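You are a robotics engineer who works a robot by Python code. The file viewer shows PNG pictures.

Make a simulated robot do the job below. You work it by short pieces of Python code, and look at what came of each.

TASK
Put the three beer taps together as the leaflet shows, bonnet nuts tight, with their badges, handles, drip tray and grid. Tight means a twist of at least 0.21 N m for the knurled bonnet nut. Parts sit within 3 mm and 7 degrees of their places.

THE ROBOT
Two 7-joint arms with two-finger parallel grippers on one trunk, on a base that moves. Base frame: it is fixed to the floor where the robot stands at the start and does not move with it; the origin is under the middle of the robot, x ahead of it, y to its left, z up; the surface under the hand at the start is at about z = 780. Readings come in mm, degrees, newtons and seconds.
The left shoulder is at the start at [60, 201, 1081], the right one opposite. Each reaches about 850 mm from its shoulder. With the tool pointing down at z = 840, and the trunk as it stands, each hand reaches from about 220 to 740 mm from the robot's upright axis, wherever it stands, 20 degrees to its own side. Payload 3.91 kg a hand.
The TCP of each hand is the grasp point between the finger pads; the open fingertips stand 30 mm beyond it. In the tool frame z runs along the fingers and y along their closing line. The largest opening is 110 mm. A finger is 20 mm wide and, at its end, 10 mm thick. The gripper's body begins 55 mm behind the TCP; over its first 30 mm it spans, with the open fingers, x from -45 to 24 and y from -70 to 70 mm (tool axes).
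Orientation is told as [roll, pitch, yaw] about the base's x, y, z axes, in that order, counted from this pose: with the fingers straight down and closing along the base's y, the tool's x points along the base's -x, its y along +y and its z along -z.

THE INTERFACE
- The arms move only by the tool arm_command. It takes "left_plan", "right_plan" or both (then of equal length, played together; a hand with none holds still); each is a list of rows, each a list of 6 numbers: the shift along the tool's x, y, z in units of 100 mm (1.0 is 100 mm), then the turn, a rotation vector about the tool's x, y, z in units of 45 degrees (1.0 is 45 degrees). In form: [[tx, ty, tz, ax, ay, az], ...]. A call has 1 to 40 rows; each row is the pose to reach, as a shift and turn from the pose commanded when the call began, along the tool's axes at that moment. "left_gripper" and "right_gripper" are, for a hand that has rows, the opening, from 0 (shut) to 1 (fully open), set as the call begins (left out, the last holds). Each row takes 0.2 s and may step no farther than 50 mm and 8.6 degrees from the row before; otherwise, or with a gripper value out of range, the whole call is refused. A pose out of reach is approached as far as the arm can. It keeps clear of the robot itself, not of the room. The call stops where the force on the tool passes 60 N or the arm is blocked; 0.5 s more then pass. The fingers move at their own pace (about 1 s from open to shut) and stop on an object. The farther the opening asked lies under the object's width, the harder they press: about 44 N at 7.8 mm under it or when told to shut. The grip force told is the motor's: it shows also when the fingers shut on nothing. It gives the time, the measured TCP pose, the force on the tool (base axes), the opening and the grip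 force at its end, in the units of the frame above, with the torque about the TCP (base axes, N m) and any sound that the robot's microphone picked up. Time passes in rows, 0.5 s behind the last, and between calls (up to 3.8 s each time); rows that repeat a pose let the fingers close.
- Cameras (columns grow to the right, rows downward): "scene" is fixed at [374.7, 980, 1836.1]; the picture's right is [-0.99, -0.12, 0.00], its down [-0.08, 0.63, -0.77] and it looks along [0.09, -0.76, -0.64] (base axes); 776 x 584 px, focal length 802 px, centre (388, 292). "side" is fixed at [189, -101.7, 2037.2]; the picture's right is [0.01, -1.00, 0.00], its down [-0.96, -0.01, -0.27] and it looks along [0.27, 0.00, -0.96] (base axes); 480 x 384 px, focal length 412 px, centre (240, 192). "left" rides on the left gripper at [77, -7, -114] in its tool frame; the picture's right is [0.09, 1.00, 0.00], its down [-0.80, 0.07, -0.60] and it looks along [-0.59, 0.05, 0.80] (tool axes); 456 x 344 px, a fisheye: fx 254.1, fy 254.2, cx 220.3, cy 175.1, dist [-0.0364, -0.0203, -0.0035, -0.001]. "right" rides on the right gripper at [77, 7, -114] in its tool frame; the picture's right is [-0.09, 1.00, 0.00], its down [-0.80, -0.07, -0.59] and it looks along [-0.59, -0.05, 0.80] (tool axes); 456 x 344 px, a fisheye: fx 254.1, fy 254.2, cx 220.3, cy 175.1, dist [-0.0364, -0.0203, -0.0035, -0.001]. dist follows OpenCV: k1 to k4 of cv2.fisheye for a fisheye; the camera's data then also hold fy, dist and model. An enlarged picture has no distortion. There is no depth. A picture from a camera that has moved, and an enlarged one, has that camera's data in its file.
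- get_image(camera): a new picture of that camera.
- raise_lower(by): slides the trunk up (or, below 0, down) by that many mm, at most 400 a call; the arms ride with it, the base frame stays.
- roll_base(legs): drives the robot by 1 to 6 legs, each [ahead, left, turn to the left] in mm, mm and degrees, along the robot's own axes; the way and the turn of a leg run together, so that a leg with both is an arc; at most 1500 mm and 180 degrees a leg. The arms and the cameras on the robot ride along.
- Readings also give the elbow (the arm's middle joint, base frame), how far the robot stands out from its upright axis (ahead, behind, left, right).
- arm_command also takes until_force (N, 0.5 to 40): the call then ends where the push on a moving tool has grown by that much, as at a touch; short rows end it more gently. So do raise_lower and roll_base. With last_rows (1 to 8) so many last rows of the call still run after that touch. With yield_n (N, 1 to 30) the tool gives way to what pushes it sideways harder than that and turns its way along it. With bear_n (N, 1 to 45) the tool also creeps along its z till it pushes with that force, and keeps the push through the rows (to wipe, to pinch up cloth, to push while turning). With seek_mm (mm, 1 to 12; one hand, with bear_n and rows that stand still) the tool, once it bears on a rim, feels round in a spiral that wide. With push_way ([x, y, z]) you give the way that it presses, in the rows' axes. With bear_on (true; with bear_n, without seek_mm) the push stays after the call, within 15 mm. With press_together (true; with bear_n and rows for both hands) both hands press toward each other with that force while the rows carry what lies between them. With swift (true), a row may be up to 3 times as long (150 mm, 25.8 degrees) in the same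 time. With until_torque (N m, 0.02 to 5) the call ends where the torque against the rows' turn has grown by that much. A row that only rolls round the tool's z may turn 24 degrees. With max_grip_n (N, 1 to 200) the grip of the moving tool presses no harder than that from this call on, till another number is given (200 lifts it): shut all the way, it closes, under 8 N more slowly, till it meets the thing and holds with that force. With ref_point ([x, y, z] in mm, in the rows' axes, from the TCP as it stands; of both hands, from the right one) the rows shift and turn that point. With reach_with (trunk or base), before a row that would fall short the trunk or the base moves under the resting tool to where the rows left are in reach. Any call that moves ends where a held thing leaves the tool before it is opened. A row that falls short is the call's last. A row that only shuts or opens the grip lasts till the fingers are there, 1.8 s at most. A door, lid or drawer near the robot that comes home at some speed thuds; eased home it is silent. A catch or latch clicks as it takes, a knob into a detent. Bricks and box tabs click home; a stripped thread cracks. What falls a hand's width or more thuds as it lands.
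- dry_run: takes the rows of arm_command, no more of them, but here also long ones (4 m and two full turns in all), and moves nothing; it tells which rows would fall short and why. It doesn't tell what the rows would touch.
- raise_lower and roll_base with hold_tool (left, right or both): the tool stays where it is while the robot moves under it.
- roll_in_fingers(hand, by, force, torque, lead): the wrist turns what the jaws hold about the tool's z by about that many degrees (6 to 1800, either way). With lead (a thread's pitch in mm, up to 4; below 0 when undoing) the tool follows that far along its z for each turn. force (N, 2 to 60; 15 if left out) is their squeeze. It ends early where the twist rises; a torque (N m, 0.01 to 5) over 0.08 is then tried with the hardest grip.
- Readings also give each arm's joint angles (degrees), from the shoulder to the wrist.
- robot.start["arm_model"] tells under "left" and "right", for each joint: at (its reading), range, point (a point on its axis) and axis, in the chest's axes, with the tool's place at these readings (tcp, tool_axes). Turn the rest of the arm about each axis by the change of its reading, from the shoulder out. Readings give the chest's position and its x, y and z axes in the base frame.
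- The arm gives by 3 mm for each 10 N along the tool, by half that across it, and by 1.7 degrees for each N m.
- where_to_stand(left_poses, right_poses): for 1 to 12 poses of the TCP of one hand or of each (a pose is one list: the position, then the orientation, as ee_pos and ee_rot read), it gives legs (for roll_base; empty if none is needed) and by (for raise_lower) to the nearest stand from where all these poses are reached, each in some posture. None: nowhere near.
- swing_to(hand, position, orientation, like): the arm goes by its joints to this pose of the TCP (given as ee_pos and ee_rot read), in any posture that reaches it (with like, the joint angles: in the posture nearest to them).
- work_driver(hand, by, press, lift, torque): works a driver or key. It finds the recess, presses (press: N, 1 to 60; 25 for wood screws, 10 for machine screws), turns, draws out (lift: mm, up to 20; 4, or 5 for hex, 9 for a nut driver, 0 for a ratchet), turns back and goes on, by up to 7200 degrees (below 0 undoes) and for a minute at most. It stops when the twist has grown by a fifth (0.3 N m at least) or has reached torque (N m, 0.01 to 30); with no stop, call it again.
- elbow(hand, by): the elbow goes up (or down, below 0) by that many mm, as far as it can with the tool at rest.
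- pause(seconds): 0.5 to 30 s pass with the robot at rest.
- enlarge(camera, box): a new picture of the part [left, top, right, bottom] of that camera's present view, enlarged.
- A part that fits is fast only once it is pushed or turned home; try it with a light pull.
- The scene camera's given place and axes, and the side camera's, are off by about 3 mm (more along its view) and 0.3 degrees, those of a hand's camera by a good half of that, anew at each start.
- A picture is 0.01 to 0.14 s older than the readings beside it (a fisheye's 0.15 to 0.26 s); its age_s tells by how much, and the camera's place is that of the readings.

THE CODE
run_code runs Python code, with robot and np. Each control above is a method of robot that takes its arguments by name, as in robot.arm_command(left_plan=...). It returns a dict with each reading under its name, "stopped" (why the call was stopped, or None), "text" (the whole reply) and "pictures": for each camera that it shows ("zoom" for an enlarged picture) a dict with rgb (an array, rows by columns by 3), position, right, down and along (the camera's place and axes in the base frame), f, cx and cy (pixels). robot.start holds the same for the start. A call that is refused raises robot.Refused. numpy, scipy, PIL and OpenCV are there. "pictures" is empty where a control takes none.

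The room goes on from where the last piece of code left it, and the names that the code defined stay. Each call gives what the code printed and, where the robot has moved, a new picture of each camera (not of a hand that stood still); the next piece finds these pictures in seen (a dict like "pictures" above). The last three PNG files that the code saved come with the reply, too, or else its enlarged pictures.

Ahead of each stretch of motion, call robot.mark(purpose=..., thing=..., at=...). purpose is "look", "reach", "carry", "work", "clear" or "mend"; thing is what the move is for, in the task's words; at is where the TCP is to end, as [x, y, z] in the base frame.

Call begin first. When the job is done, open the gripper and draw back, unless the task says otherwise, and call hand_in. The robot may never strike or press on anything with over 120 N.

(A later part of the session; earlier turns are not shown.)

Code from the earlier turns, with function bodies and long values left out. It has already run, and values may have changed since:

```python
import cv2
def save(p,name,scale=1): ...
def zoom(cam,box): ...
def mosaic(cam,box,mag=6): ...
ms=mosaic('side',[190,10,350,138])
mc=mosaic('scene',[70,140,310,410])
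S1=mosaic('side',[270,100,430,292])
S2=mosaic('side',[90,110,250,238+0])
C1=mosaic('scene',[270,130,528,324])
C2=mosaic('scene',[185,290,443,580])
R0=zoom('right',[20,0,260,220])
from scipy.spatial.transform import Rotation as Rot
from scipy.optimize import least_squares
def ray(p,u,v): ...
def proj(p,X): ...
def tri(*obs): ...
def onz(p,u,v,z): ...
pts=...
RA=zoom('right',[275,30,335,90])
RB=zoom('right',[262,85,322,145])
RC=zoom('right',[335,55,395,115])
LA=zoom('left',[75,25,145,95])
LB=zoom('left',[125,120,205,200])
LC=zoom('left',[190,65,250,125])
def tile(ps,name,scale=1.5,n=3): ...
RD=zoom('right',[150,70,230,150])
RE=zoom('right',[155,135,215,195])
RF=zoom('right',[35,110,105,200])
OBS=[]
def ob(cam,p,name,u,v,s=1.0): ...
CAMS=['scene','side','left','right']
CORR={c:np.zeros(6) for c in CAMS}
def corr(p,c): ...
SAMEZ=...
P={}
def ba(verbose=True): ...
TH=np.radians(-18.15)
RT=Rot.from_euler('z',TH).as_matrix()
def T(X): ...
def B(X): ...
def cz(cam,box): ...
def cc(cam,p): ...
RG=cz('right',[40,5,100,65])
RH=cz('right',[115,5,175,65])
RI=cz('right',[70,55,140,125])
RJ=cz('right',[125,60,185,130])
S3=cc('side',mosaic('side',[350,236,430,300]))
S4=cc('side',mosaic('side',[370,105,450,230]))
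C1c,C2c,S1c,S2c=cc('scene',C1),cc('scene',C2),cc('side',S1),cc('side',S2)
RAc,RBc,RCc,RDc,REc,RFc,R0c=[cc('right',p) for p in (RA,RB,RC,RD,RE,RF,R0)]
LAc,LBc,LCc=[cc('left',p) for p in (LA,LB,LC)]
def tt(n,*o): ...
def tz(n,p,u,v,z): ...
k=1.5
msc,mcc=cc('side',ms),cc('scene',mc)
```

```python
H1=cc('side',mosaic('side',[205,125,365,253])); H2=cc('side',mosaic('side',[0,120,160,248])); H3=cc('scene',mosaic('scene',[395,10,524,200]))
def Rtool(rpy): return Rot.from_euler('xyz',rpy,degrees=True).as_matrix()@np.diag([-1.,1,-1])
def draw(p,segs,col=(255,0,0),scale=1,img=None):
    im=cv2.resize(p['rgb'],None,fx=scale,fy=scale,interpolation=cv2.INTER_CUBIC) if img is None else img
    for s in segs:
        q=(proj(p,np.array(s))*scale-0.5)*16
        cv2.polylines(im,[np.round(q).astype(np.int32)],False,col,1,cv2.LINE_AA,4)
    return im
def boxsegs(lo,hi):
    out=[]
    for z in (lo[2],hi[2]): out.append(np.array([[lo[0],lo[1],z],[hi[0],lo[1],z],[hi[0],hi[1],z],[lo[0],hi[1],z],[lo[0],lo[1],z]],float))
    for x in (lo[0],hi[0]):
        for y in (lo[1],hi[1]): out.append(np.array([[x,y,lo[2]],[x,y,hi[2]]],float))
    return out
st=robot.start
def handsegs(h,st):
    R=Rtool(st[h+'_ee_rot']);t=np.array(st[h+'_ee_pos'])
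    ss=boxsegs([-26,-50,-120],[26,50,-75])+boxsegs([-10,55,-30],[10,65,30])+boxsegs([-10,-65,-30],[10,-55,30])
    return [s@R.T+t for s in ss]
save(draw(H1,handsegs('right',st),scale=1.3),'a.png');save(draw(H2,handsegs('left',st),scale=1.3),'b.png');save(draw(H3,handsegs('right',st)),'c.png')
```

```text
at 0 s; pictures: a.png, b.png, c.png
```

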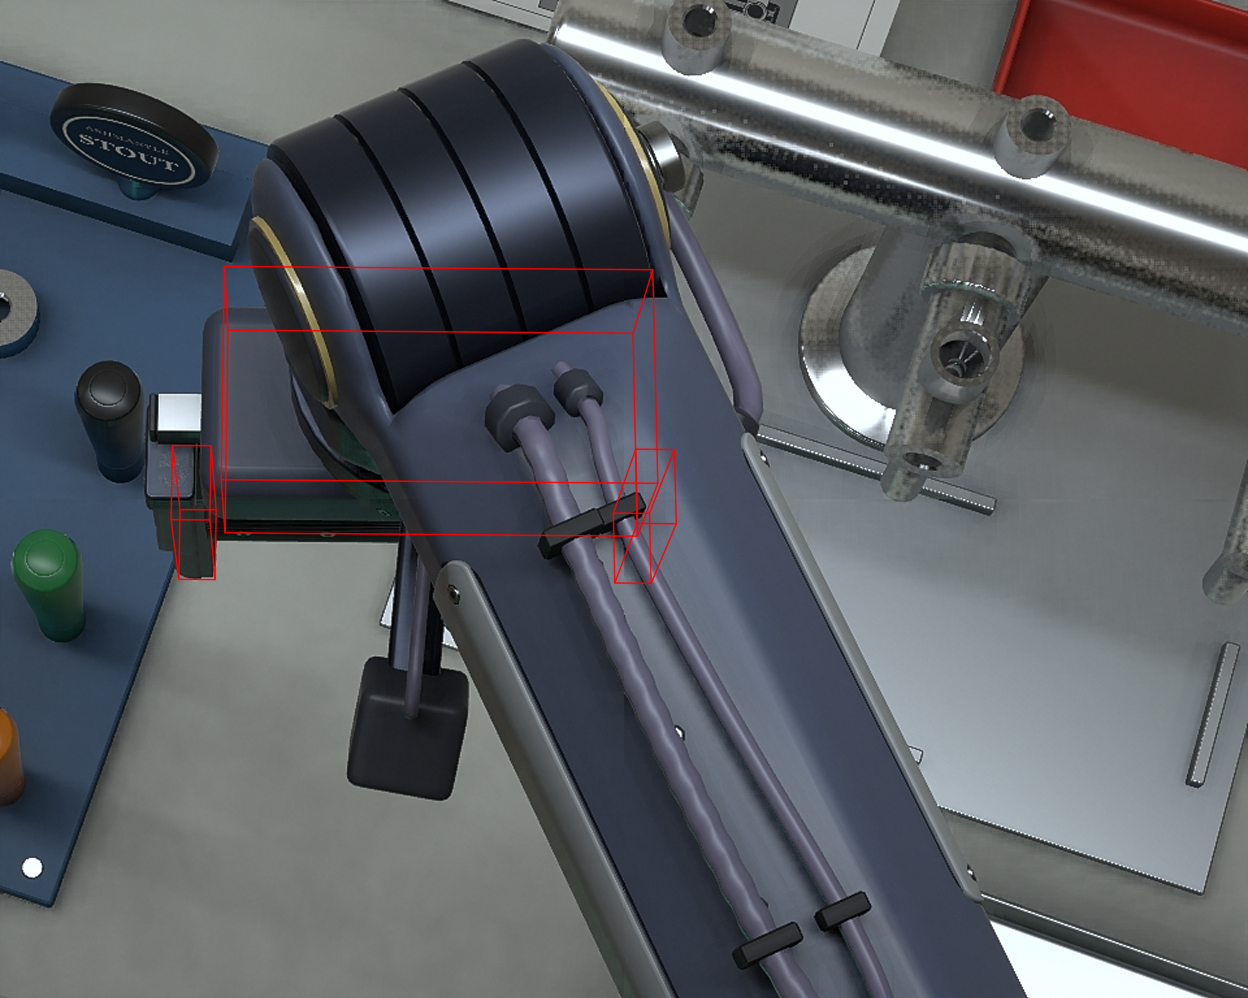

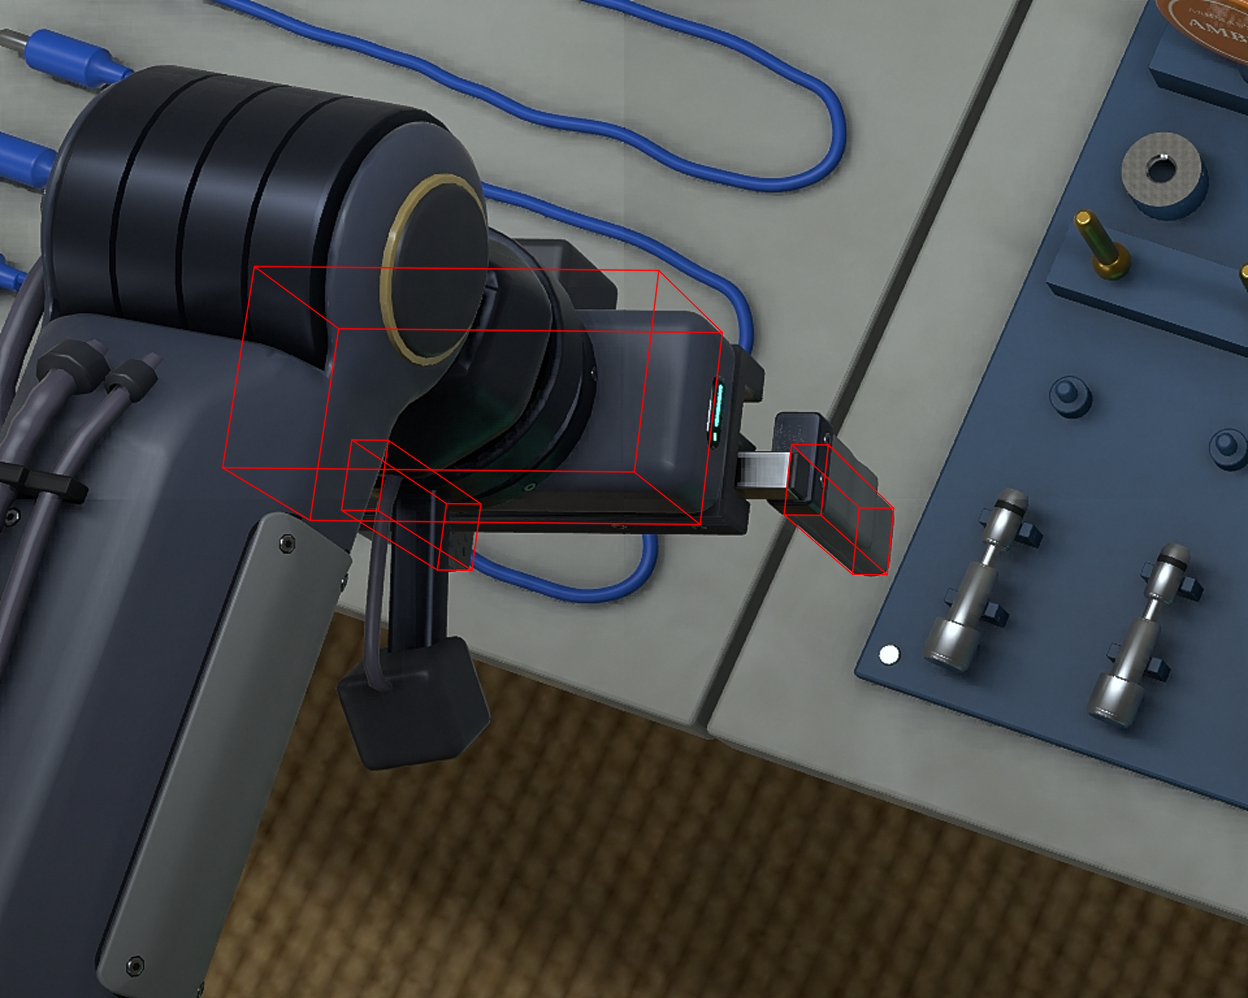

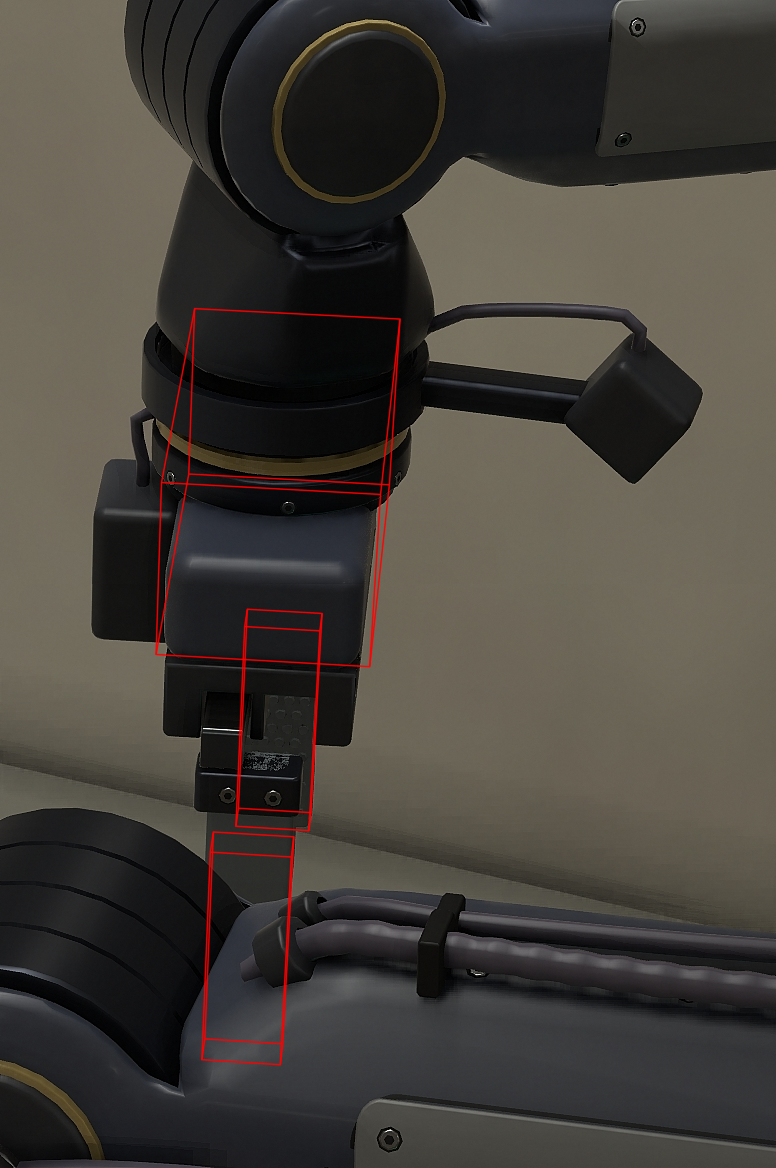

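```python
def circ(c,r,axis=(0,0,1),n=48):
    axis=np.array(axis,float);axis/=np.linalg.norm(axis)
    e1=np.cross(axis,[0.3,0.5,0.81]);e1/=np.linalg.norm(e1);e2=np.cross(axis,e1)
    t=np.linspace(0,2*np.pi,n)
    return np.array(c,float)+r*(np.outer(np.cos(t),e1)+np.outer(np.sin(t),e2))
def rev(c,axis,prof):
    axis=np.array(axis,float);axis/=np.linalg.norm(axis)
    return [circ(np.array(c,float)+axis*h,r,axis) for h,r in prof]
def crop(p,Xt,half,out=450):
    X=B(Xt);u,v=proj(p,X);d=(X-p['position'])@p['along'];hp=half*p['f']/d;s=out/(2*hp)
    M=np.array([[s,0,-(u-hp)*s+0.5*s-0.5],[0,s,-(v-hp)*s+0.5*s-0.5]])
    q=dict(p);q['rgb']=cv2.warpAffine(p['rgb'],M,(out,out),flags=cv2.INTER_CUBIC)
    q['f']=p['f']*s;q['cx']=(p['cx']-(u-hp))*s;q['cy']=(p['cy']-(v-hp))*s
    return q
def ov(p,segsT,col=(255,0,0)): return draw(p,[B(s) for s in segsT],col)
def fishpx(p,X):
    X=np.array(X,float)-p['position'];x,y,z=X@p['right'],X@p['down'],X@p['along']
    r=np.hypot(x,y);th=np.arctan2(r,z);k=p['dist'];td=th*(1+k[0]*th**2+k[1]*th**4+k[2]*th**6+k[3]*th**8)
    return p['cx']+p['f']*td*x/r,p['cy']+p['fy']*td*y/r
def look(cam,Xt,half,out=450):
    # enlarged, calibrated picture centred on a bench-frame point
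    base=robot.get_image(camera=cam)['pictures'][cam];X=B(Xt);H,W=base['rgb'].shape[:2]
    d=np.linalg.norm(X-base['position'])
    u,v=fishpx(base,X) if 'dist' in base else proj(base,X)
    hp=max(half*1.08*base['f']/d,12)
    hw=hp if 'dist' in base else hp*W/H
    hw=min(hw,W/2);hp=min(hp,H/2)
    u=np.clip(u,hw,W-hw);v=np.clip(v,hp,H-hp)
    return crop(cz(cam,[u-hw,v-hp,u+hw,v+hp]),Xt,half,out)
# plungers
k=1.5
for n,a,b,c,d in [('P1',(815,1265),(361,660),(1068,1372),(282,852)),('P2',(942,1066),(548,722),(1190,1163),(470,917)),('P3',(1058,880),(738,785),(1296,971),(662,981))]:
    tt(n+' tip',(C2c,*a),(S2c,b[0]/k,b[1]/k)); tt(n+' end',(C2c,*c),(S2c,d[0]/k,d[1]/k))
for n,a,b in [('amber',(197,815),(617,128)),('pale',(413,556),(900,218)),('stout',(603,325),(1187,309))]:
    tt(n,(C2c,*a),(S2c,b[0]/k,b[1]/k))
for n,a,b in [('amber',(208,918),(643,170)),('pale',(415,658),(917,258)),('stout',(599,422),(1195,346))]:
    tt(n+' foot',(C2c,*a),(S2c,b[0]/k,b[1]/k))
for n,a,b in [('k',(969,521),(1175,665)),('g',(1179,592),(1106,848)),('o',(1394,666),(1037,1037))]:
    tt(n+' foot',(C2c,*a),(S2c,b[0]/k,b[1]/k))
tt('peg',(C2c,658,1238),(S2c,426/k,548/k))
ims=[]
for n,prof in [('W1',[(0,11.5),(0,5),(-4,11.5)]),('N1',[(0,16),(0,6.3),(-16,16)]),('L2',[(0,2.7),(-2,4),(-40,4),(-48.5,7.5)])]:
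    X=T(P[n]);s=rev(X,(0,0,1),prof);c=X-[0,0,8 if n!='L2' else 30];h=22 if n!='L2' else 38
    ims+=[ov(crop(p,c,h),s) for p in (C2c,S2c,LBc)]
tile(ims,'a.png',1)
```

```text
P1 tip [454.17 412.29 804.18] [0.03 0.03]
P1 end [382.33 411.96 801.57] [0.06 0.06]
P2 tip [454.18 342.29 804.02] [0.14 0.14]
P2 end [381.65 341.76 802.58] [0.23 0.23]
P3 tip [454.51 271.94 803.87] [0.02 0.02]
P3 end [382.43 271.7  802.09] [0.1 0.1]
amber [652.31 386.07 852.66] [0.61 0.61]
pale [651.76 280.65 853.03] [0.25 0.25]
stout [651.93 175.67 852.72] [0.26 0.26]
amber foot [655.71 386.41 809.44] [0.18 0.18]
pale foot [655.67 281.18 809.72] [0.5 0.5]
stout foot [656.02 176.07 810.76] [1.02 1.02]
k foot [547.46 146.28 788.47] [0.18 0.18]
g foot [477.08 146.6  789.3 ] [0.27 0.27]
o foot [407.22 146.42 788.98] [0.06 0.06]
peg [502.4  412.36 788.05] [0.7 0.7]
at 0 s; pictures: a.png
```

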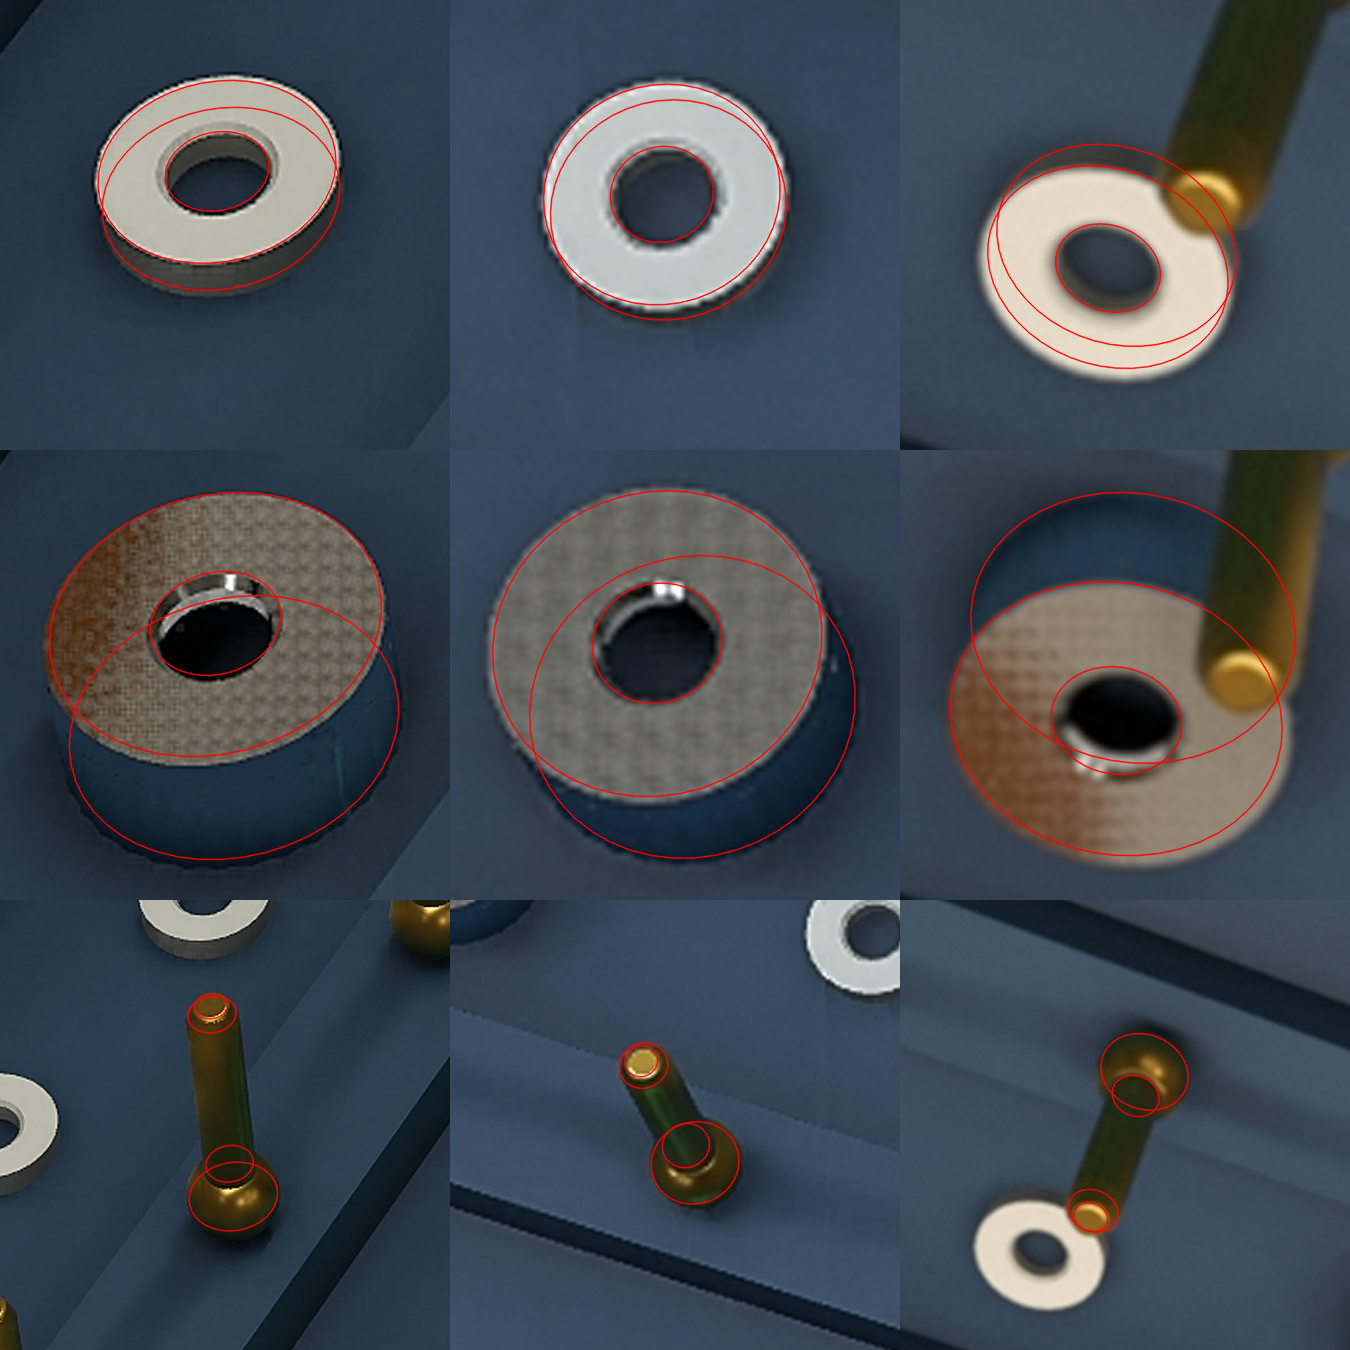

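```python
ims=[]
s=rev([384,412,803],(1,0,0),[(0,8.5),(2,10),(18,10),(18,6.5),(40,6.5),(40,3),(49,3),(49,6.5),(66,6.5),(71,4)])
ims+=[ov(crop(p,[419,412,803],45),s) for p in (C2c,S2c,LCc)]
s=rev([656,386,852.5],(1,0,0),[(-5,32),(5,32)])+rev([656,386,807],(0,0,1),[(0,8),(10,8)])
ims+=[ov(crop(p,[656,386,845],48),s) for p in (C2c,S2c,LBc)]
s=rev([617,-23.2,1003.3],(0,0,1),[(0,12),(0,9),(-18,12)])+rev([587,-23.2,971.6],(1,0,0),[(0,14),(0,8)])+rev([697.1,-23.1,1020.7],(0,0,1),[(0,11),(0,5.7),(-20,11)])
ims+=[ov(crop(C1c,[607,-23,985],40),s),ov(crop(REc,[607,-23,985],40),s),ov(crop(C1c,[697,-23,1012],25),s)]
tile(ims,'a.png',1)
```

```text
at 0 s; pictures: a.png
```

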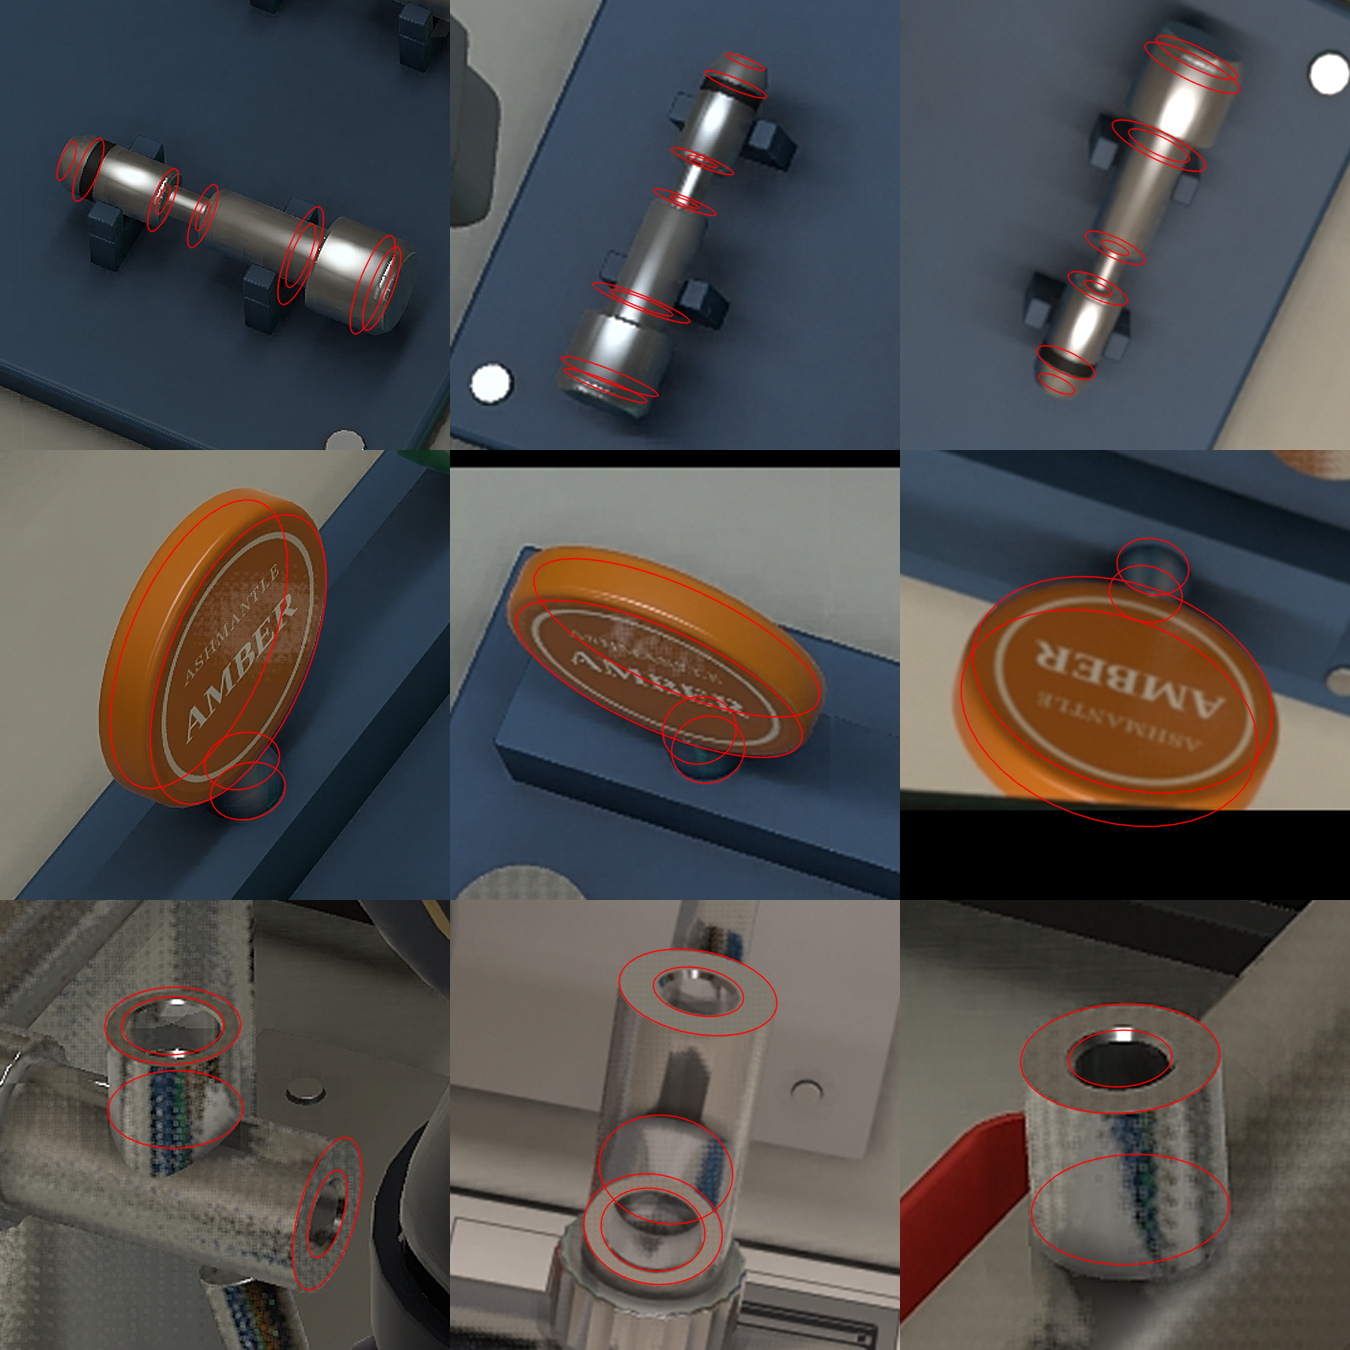

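```python
from scipy.spatial.transform import Slerp
ST=dict(robot.start)
def upd(r,show=True):
    for k,v in r.items():
        if k not in('pictures',): ST[k]=v
    if show: rep(r)
    return r
def pose(h):
    return T(ST[h+'_ee_pos']), RT.T@Rtool(ST[h+'_ee_rot'])
def Rt(yaw=0,back=0,roll=0):
    # bench-frame tool orientation; back>0 leans the hand toward the camera side
    return (Rot.from_euler('z',yaw,degrees=True)*Rot.from_euler('y',-back,degrees=True)*Rot.from_euler('x',roll,degrees=True)).as_matrix()@np.diag([-1.,1,-1])
def ang(R): return Rot.from_matrix(R@np.diag([-1.,1,-1])).as_euler('xyz',degrees=True)
def rep(r=None,hs=None):
    for h in hs or ACT:
        p,R=pose(h)
        print(' ',h,'p',p,'rpy',ang(R),'F',T(ST[h+'_contact_force']),'M',T(ST[h+'_wrist_torque']),'open',ST[h+'_opening'],'gf',ST[h+'_grasp_force'])
    if r is not None:
        extra=[l for l in r['text'].split('\n') if not l.startswith(('left_','right_','time_s','trunk','robot x','stands','chest'))]
        if r.get('stopped') or extra: print('  stopped:',r.get('stopped'),extra)
ACT=['left','right']
def dense(p0,R0,wps,blend=40):
    ps=[np.array(p0,float)]+[np.array(w[0],float) for w in wps]
    Rs=[R0]
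    for w in wps: Rs.append(w[1] if len(w)>1 and w[1] is not None else Rs[-1])
    n=len(ps)-1; us=[]
    sl=Slerp(np.arange(n+1),Rot.from_matrix(np.array(Rs)))
    L=[max(np.linalg.norm(ps[i+1]-ps[i]),1e-6) for i in range(n)]
    bl=[0]+[min((wps[i-1][2] if len(wps[i-1])>2 else blend),L[i-1]/2,L[i]/2) for i in range(1,n)]+[0]
    Pp=[];U=[]
    for i in range(n):
        a=bl[i]/L[i];b=1-bl[i+1]/L[i]
        for t in np.linspace(a,b,60): Pp.append(ps[i]+(ps[i+1]-ps[i])*t);U.append(i+t)
        if i<n-1 and bl[i+1]>0:
            c=bl[i+1]/L[i+1];A=Pp[-1];C=ps[i+1]+(ps[i+2]-ps[i+1])*c
            for t in np.linspace(0,1,30)[1:-1]:
                Pp.append((1-t)**2*A+2*t*(1-t)*ps[i+1]+t*t*C);U.append((1-t)**2*(i+b)+2*t*(1-t)*(i+1)+t*t*(i+1+c))
    Pp=np.array(Pp);RR=sl(np.clip(U,0,n))
    return Pp,RR
def path(h,wps,step=45,rstep=7.8,n=None,blend=40,start=None,ease=True):
    p0,R0=start or pose(h)
    Pp,RR=dense(p0,R0,wps,blend)
    dp=np.linalg.norm(np.diff(Pp,axis=0),axis=1)/step
    dr=np.degrees((RR[:-1].inv()*RR[1:]).magnitude())/rstep
    s=np.concatenate([[0],np.cumsum(np.maximum(dp,dr)+1e-9)])
    if n is None: n=int(np.ceil(s[-1]+(1.3 if ease and s[-1]>1 else 0)))
    w=np.ones(n)
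    if ease and n>=3: w[0]=0.6;w[-1]=0.35;w[-2]=0.75
    t=np.cumsum(w)/w.sum()*s[-1];t=np.minimum(t,s[-1])
    sl=Slerp(s,RR)
    return [(np.array([np.interp(x,s,Pp[:,k]) for k in range(3)]),sl(x).as_matrix()) for x in t]
def rows(h,ps,start=None):
    p0,R0=start or pose(h)
    return [[float(x) for x in np.concatenate([R0.T@(p-p0)/100,np.degrees(Rot.from_matrix(R0.T@R).as_rotvec())/45])] for p,R in ps]
def plans(left=None,right=None,hold=0,**k):
    d={h:w for h,w in (('left',left),('right',right)) if w is not None}
    n=max(len(path(h,w,**k)) for h,w in d.items())
    out={}
    for h,w in d.items():
        ps=path(h,w,n=n,**k);ps+=[ps[-1]]*hold;out[h+'_plan']=rows(h,ps)
    return out
def go(left=None,right=None,lg=None,rg=None,hold=0,show=True,cmd={},**k):
    a=plans(left,right,hold,**k)
    if lg is not None: a['left_gripper']=float(np.clip(lg/110,0,1))
    if rg is not None: a['right_gripper']=float(np.clip(rg/110,0,1))
    return upd(robot.arm_command(**a,**cmd),show)
def dry(left=None,right=None,**k):
    a=plans(left,right,**k);print(len(list(a.values())[0]),'rows:',robot.dry_run(**a)['text'])
def grip(lg=None,rg=None,n=1,show=True,**cmd):
    a={}
    if lg is not None: a.update(left_plan=[[0]*6]*n,left_gripper=float(lg/110))
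    if rg is not None: a.update(right_plan=[[0]*6]*n,right_gripper=float(rg/110))
    return upd(robot.arm_command(**a,**cmd),show)
def mark(purpose,thing,at): robot.mark(purpose=purpose,thing=thing,at=[float(x) for x in B(at)])
def tcp(tip,R,d=30): return np.array(tip,float)-R[:,2]*d
def Rz(y): return Rot.from_euler('z',y,degrees=True).as_matrix()
def rect(c,la,lb,yaw,z):
    return np.array([[-1,-1,0],[1,-1,0],[1,1,0],[-1,1,0],[-1,-1,0]])*[la/2,lb/2,0]@Rz(yaw).T+[c[0],c[1],z]
trc=np.array([435.8,-274.7]);try_=-1.12
s=[rect(trc,100,300,try_,803.5),rect(trc,94,294,try_,803.5),rect(trc,100,300,try_,781.5)]
tile([ov(crop(p,[435,b,795],65,680),s) for p,b in ((RG,-400),(RH,-150),(S3,-400),(C1c,-140))],'a.png',1,2)
Rtr=Rt(try_,25)
tipL=np.array([*trc,794.5])+Rz(try_)@[0,148.5,0];tipR=np.array([*trc,794.5])-Rz(try_)@[0,148.5,0]
gL,gR=tcp(tipL,Rtr),tcp(tipR,Rtr);print(gL,gR);rep()
up=np.array([0,0,1.])
dry(left=[(gL+[0,60,220],Rtr),(gL+up*45,),(gL,),(gL+up*20,),(gL+[150,130,20],)],right=[(gR+[0,60,220],Rtr),(gR+up*45,),(gR,),(gR+up*20,),(gR+[150,130,20],)])
```

```text
[ 426.03 -125.98  821.69] [ 420.22 -422.92  821.69]
  left p [ 341.93  378.44 1173.8 ] rpy [ 0.    0.   18.15] F [ 0.31 -0.32 -0.4 ] M [ 0.03 -0.    0.01] open 110.0 gf 0.1
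  right p [ 444.51    3.54 1209.3 ] rpy [-0.1   0.1  18.25] F [ 0.54 -0.03 -0.4 ] M [0.02 0.02 0.01] open 110.0 gf 0.1
22 rows: every row is in reach
at 0 s; pictures: scene, side, a.png
```

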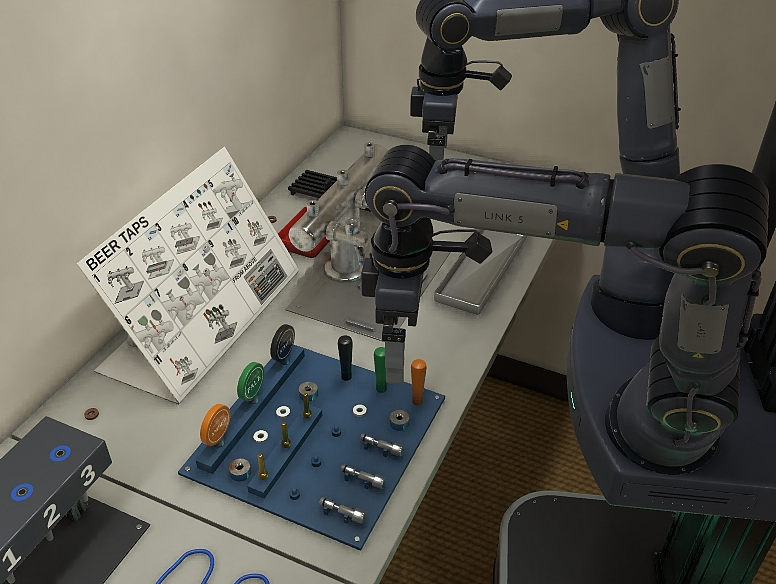

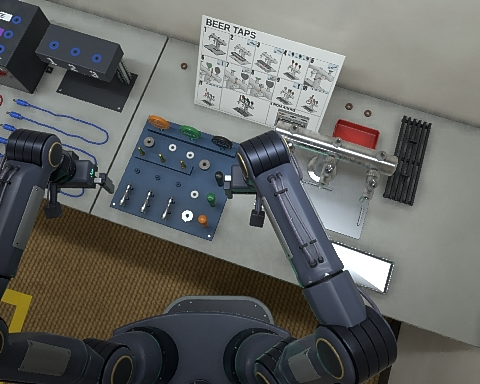

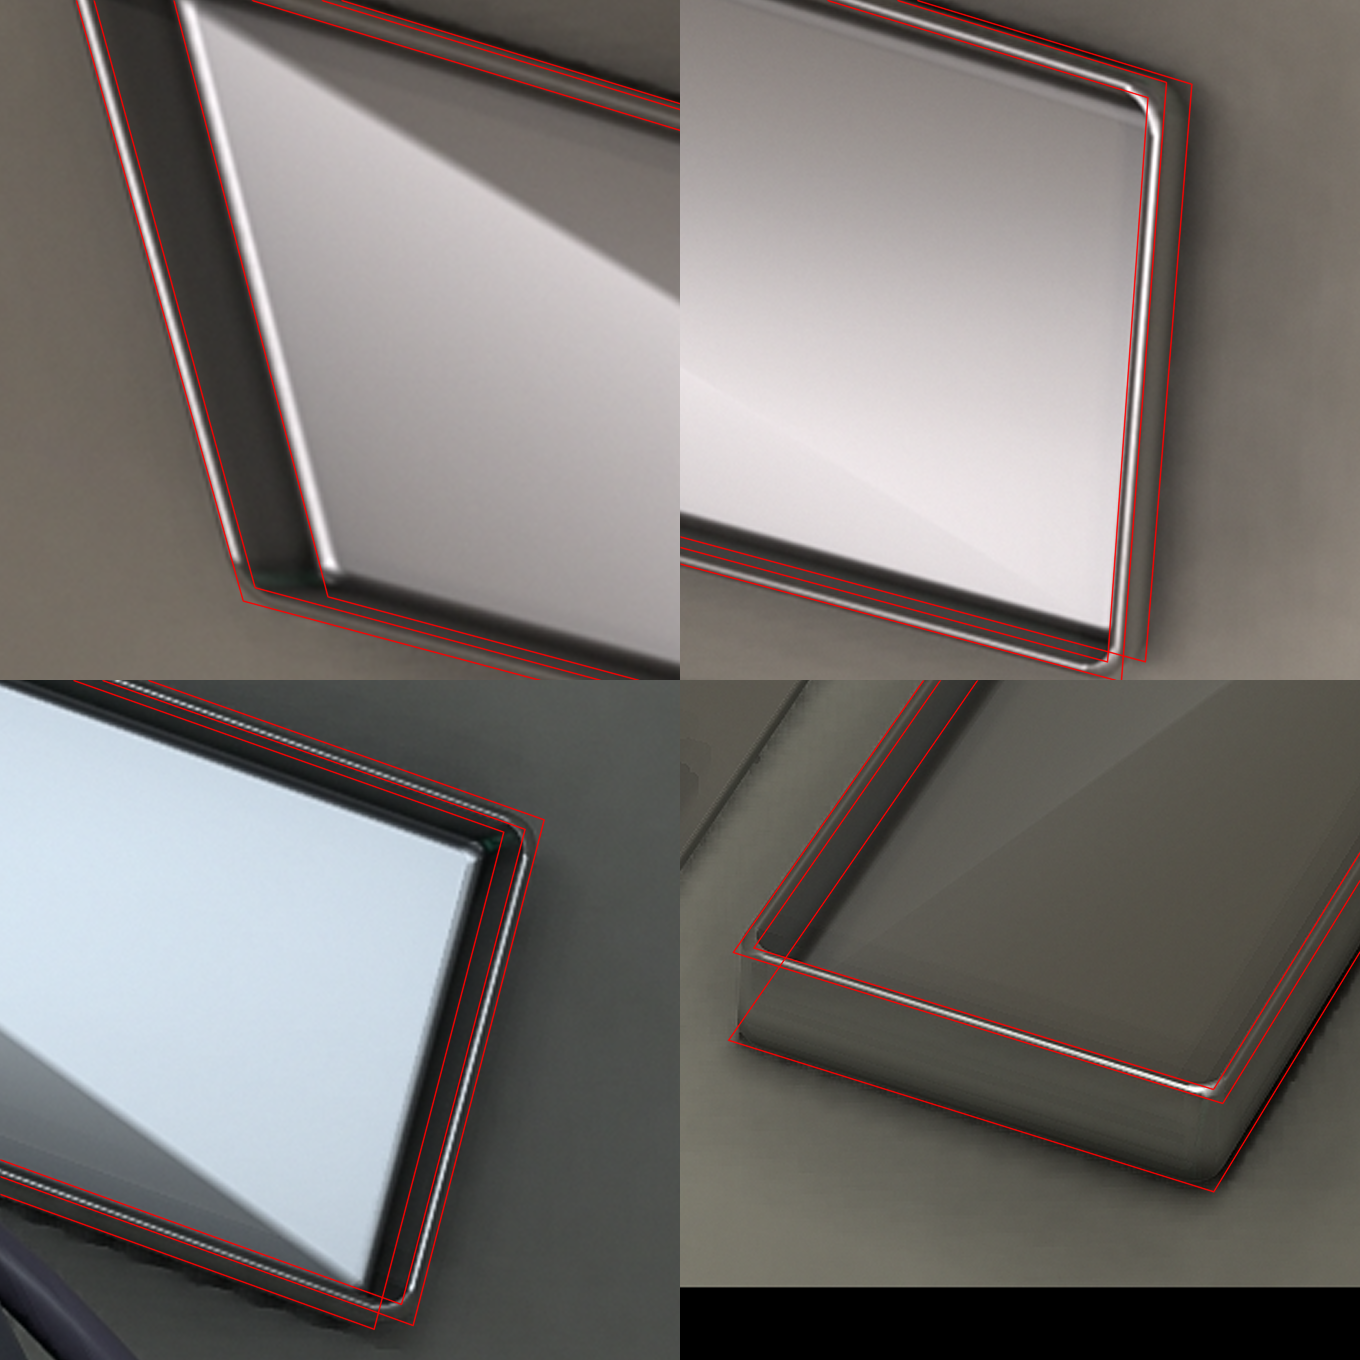

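```python
mark('reach','drip tray',gR)
r=go(left=[(gL+[0,60,200],Rtr,100),(gL+up*35,)],right=[(gR+[0,60,200],Rtr,100),(gR+up*35,)],lg=26,rg=26)
print(gL+up*35,gR+up*35)
print(r['text'])
def fingers(h,op=None):
    p,R=pose(h);o=(ST[h+'_opening'] if op is None else op)/2
    return [x@R.T+p for x in boxsegs([-10,o,0],[10,o+10,30])+boxsegs([-10,-o-10,0],[10,-o,30])]
tile([ov(look('left',tipL+up*15,65,680),s+fingers('left')),ov(look('right',tipR+up*15,65,680),s+fingers('right'))],'a.png',1,2)
```

```text
left p [ 425.81 -126.87  859.9 ] rpy [  0.2  -24.7   -1.15] F [ 0.38  0.12 -0.4 ] M [ 0.01  0.01 -0.02] open 25.7 gf 0.0
  right p [ 419.59 -422.83  853.6 ] rpy [  0.3  -25.    -1.45] F [ 0.28 -0.54  0.1 ] M [-0.01  0.03 -0.01] open 26.2 gf 0.1
  stopped: None ["left joints allow a turn about the tool's z of: [260.0, -160.0]", "right joints allow a turn about the tool's z of: [210.0, -190.0]"]
[ 426.03 -125.98  856.69] [ 420.22 -422.92  856.69]
time_s: 4.6
left_ee_pos: [365.1, -253.2, 859.9]
left_ee_rot: [0.2, -24.7, -19.3]
left_contact_force: [0.4, 0.0, -0.4]
left_wrist_torque: [0.01, 0.01, -0.02]
left_opening: 25.7
left_grasp_force: 0.0
left_joint angles: [-59.8, 71.5, 0.3, 84.8, -53.6, 33.0, 84.6]
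left_elbow: [218.9, -20.3, 1277.2]
right_ee_pos: [267.0, -532.5, 853.6]
right_ee_rot: [0.3, -25.0, -19.6]
right_contact_force: [0.1, -0.6, 0.1]
right_wrist_torque: [0.0, 0.03, -0.01]
right_opening: 26.2
right_grasp_force: 0.1
right_joint angles: [-81.7, -27.0, -142.4, 119.7, -47.5, 5.0, -7.4]
right_elbow: [34.8, -449.9, 1310.6]
left joints allow a turn about the tool's z of: [260.0, -160.0]
right joints allow a turn about the tool's z of: [210.0, -190.0]
trunk travel left (down, up): [-525.0, 65.0]
robot x, y, heading: [3.0, -2.0, -0.0]
stands out: [392.0, 287.0, 296.0, 584.0]
chest position: [0.3, -2.0, 1080.8]
chest axes: [[1.0, 0.0, -0.001], [0.0, 1.0, 0.002], [0.001, -0.002, 1.0]]
at 5 s; pictures: scene, right, left, side, a.png
```

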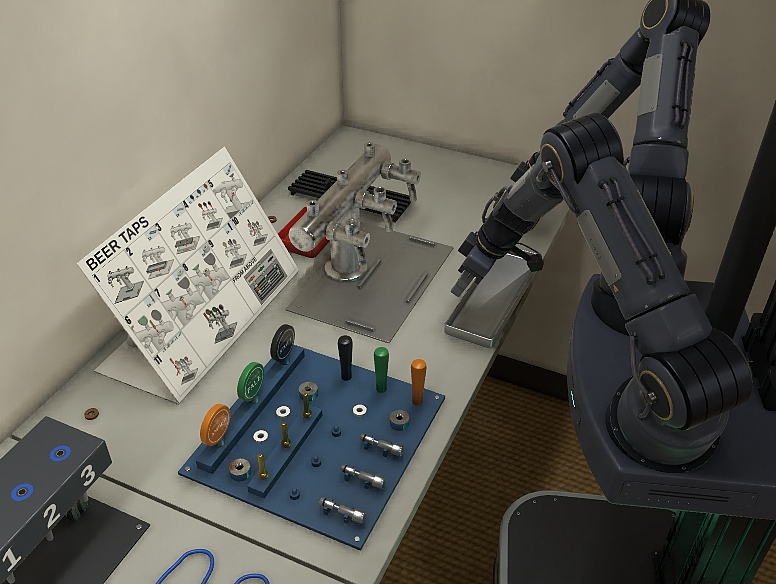

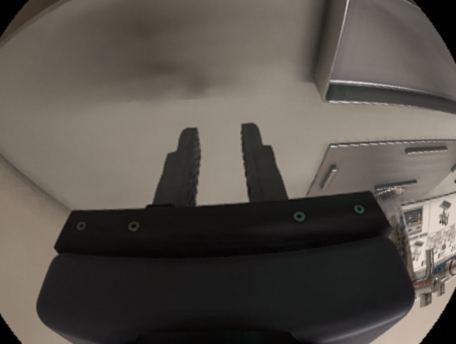

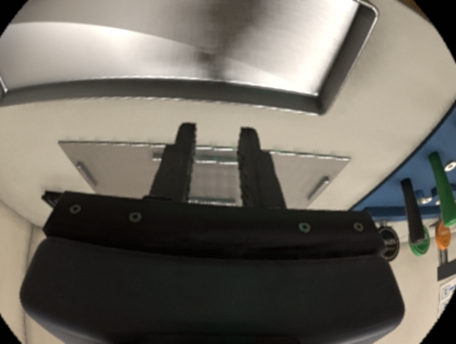

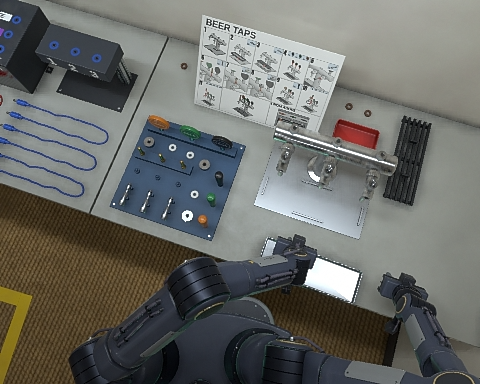

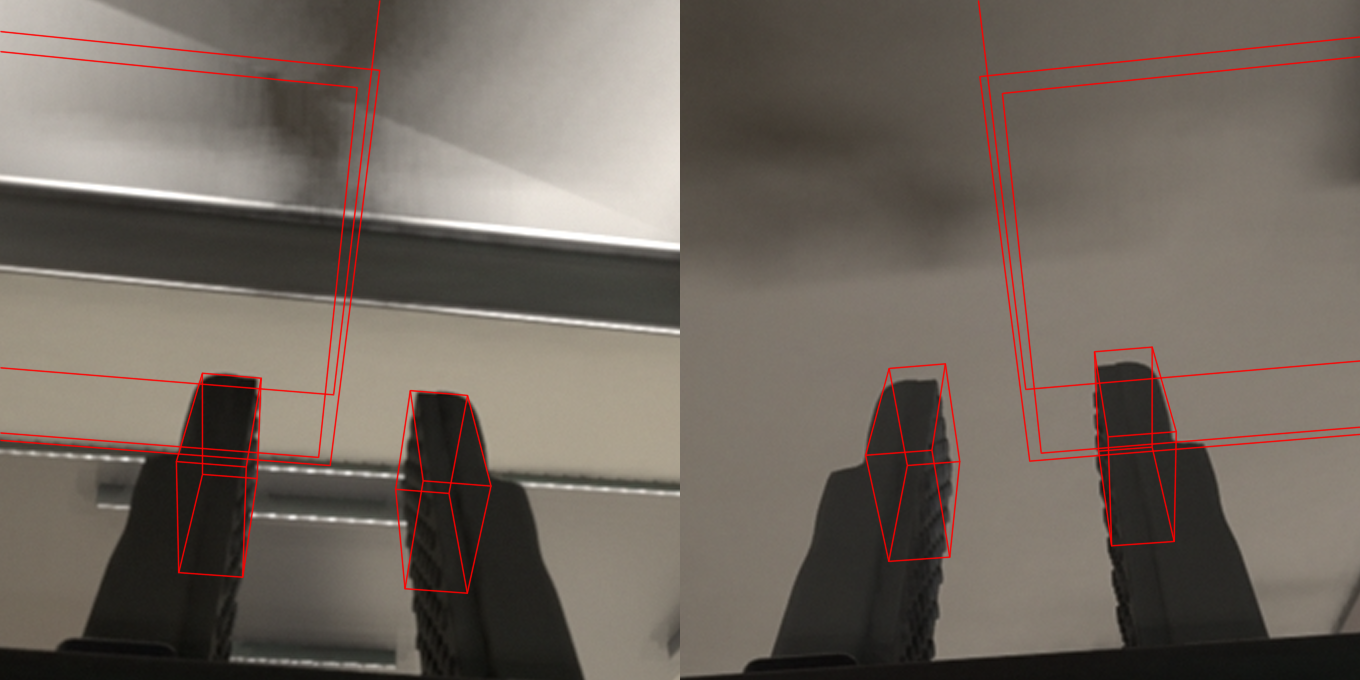

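```python
S5=cc('side',mosaic('side',[245,222,405,350-30]));save(S5,'a.png',1.5)
C3=cc('scene',mosaic('scene',[275,135,533,329+20]));save(C3,'b.png')
a=robot.start['pictures']['side']['rgb'].astype(int);b=robot.get_image(camera='side')['pictures']['side']['rgb'].astype(int)
save(np.clip(np.abs(a-b)*3,0,255).astype(np.uint8),'c.png',2)
```

```text
at 5 s; pictures: a.png, b.png, c.png
```

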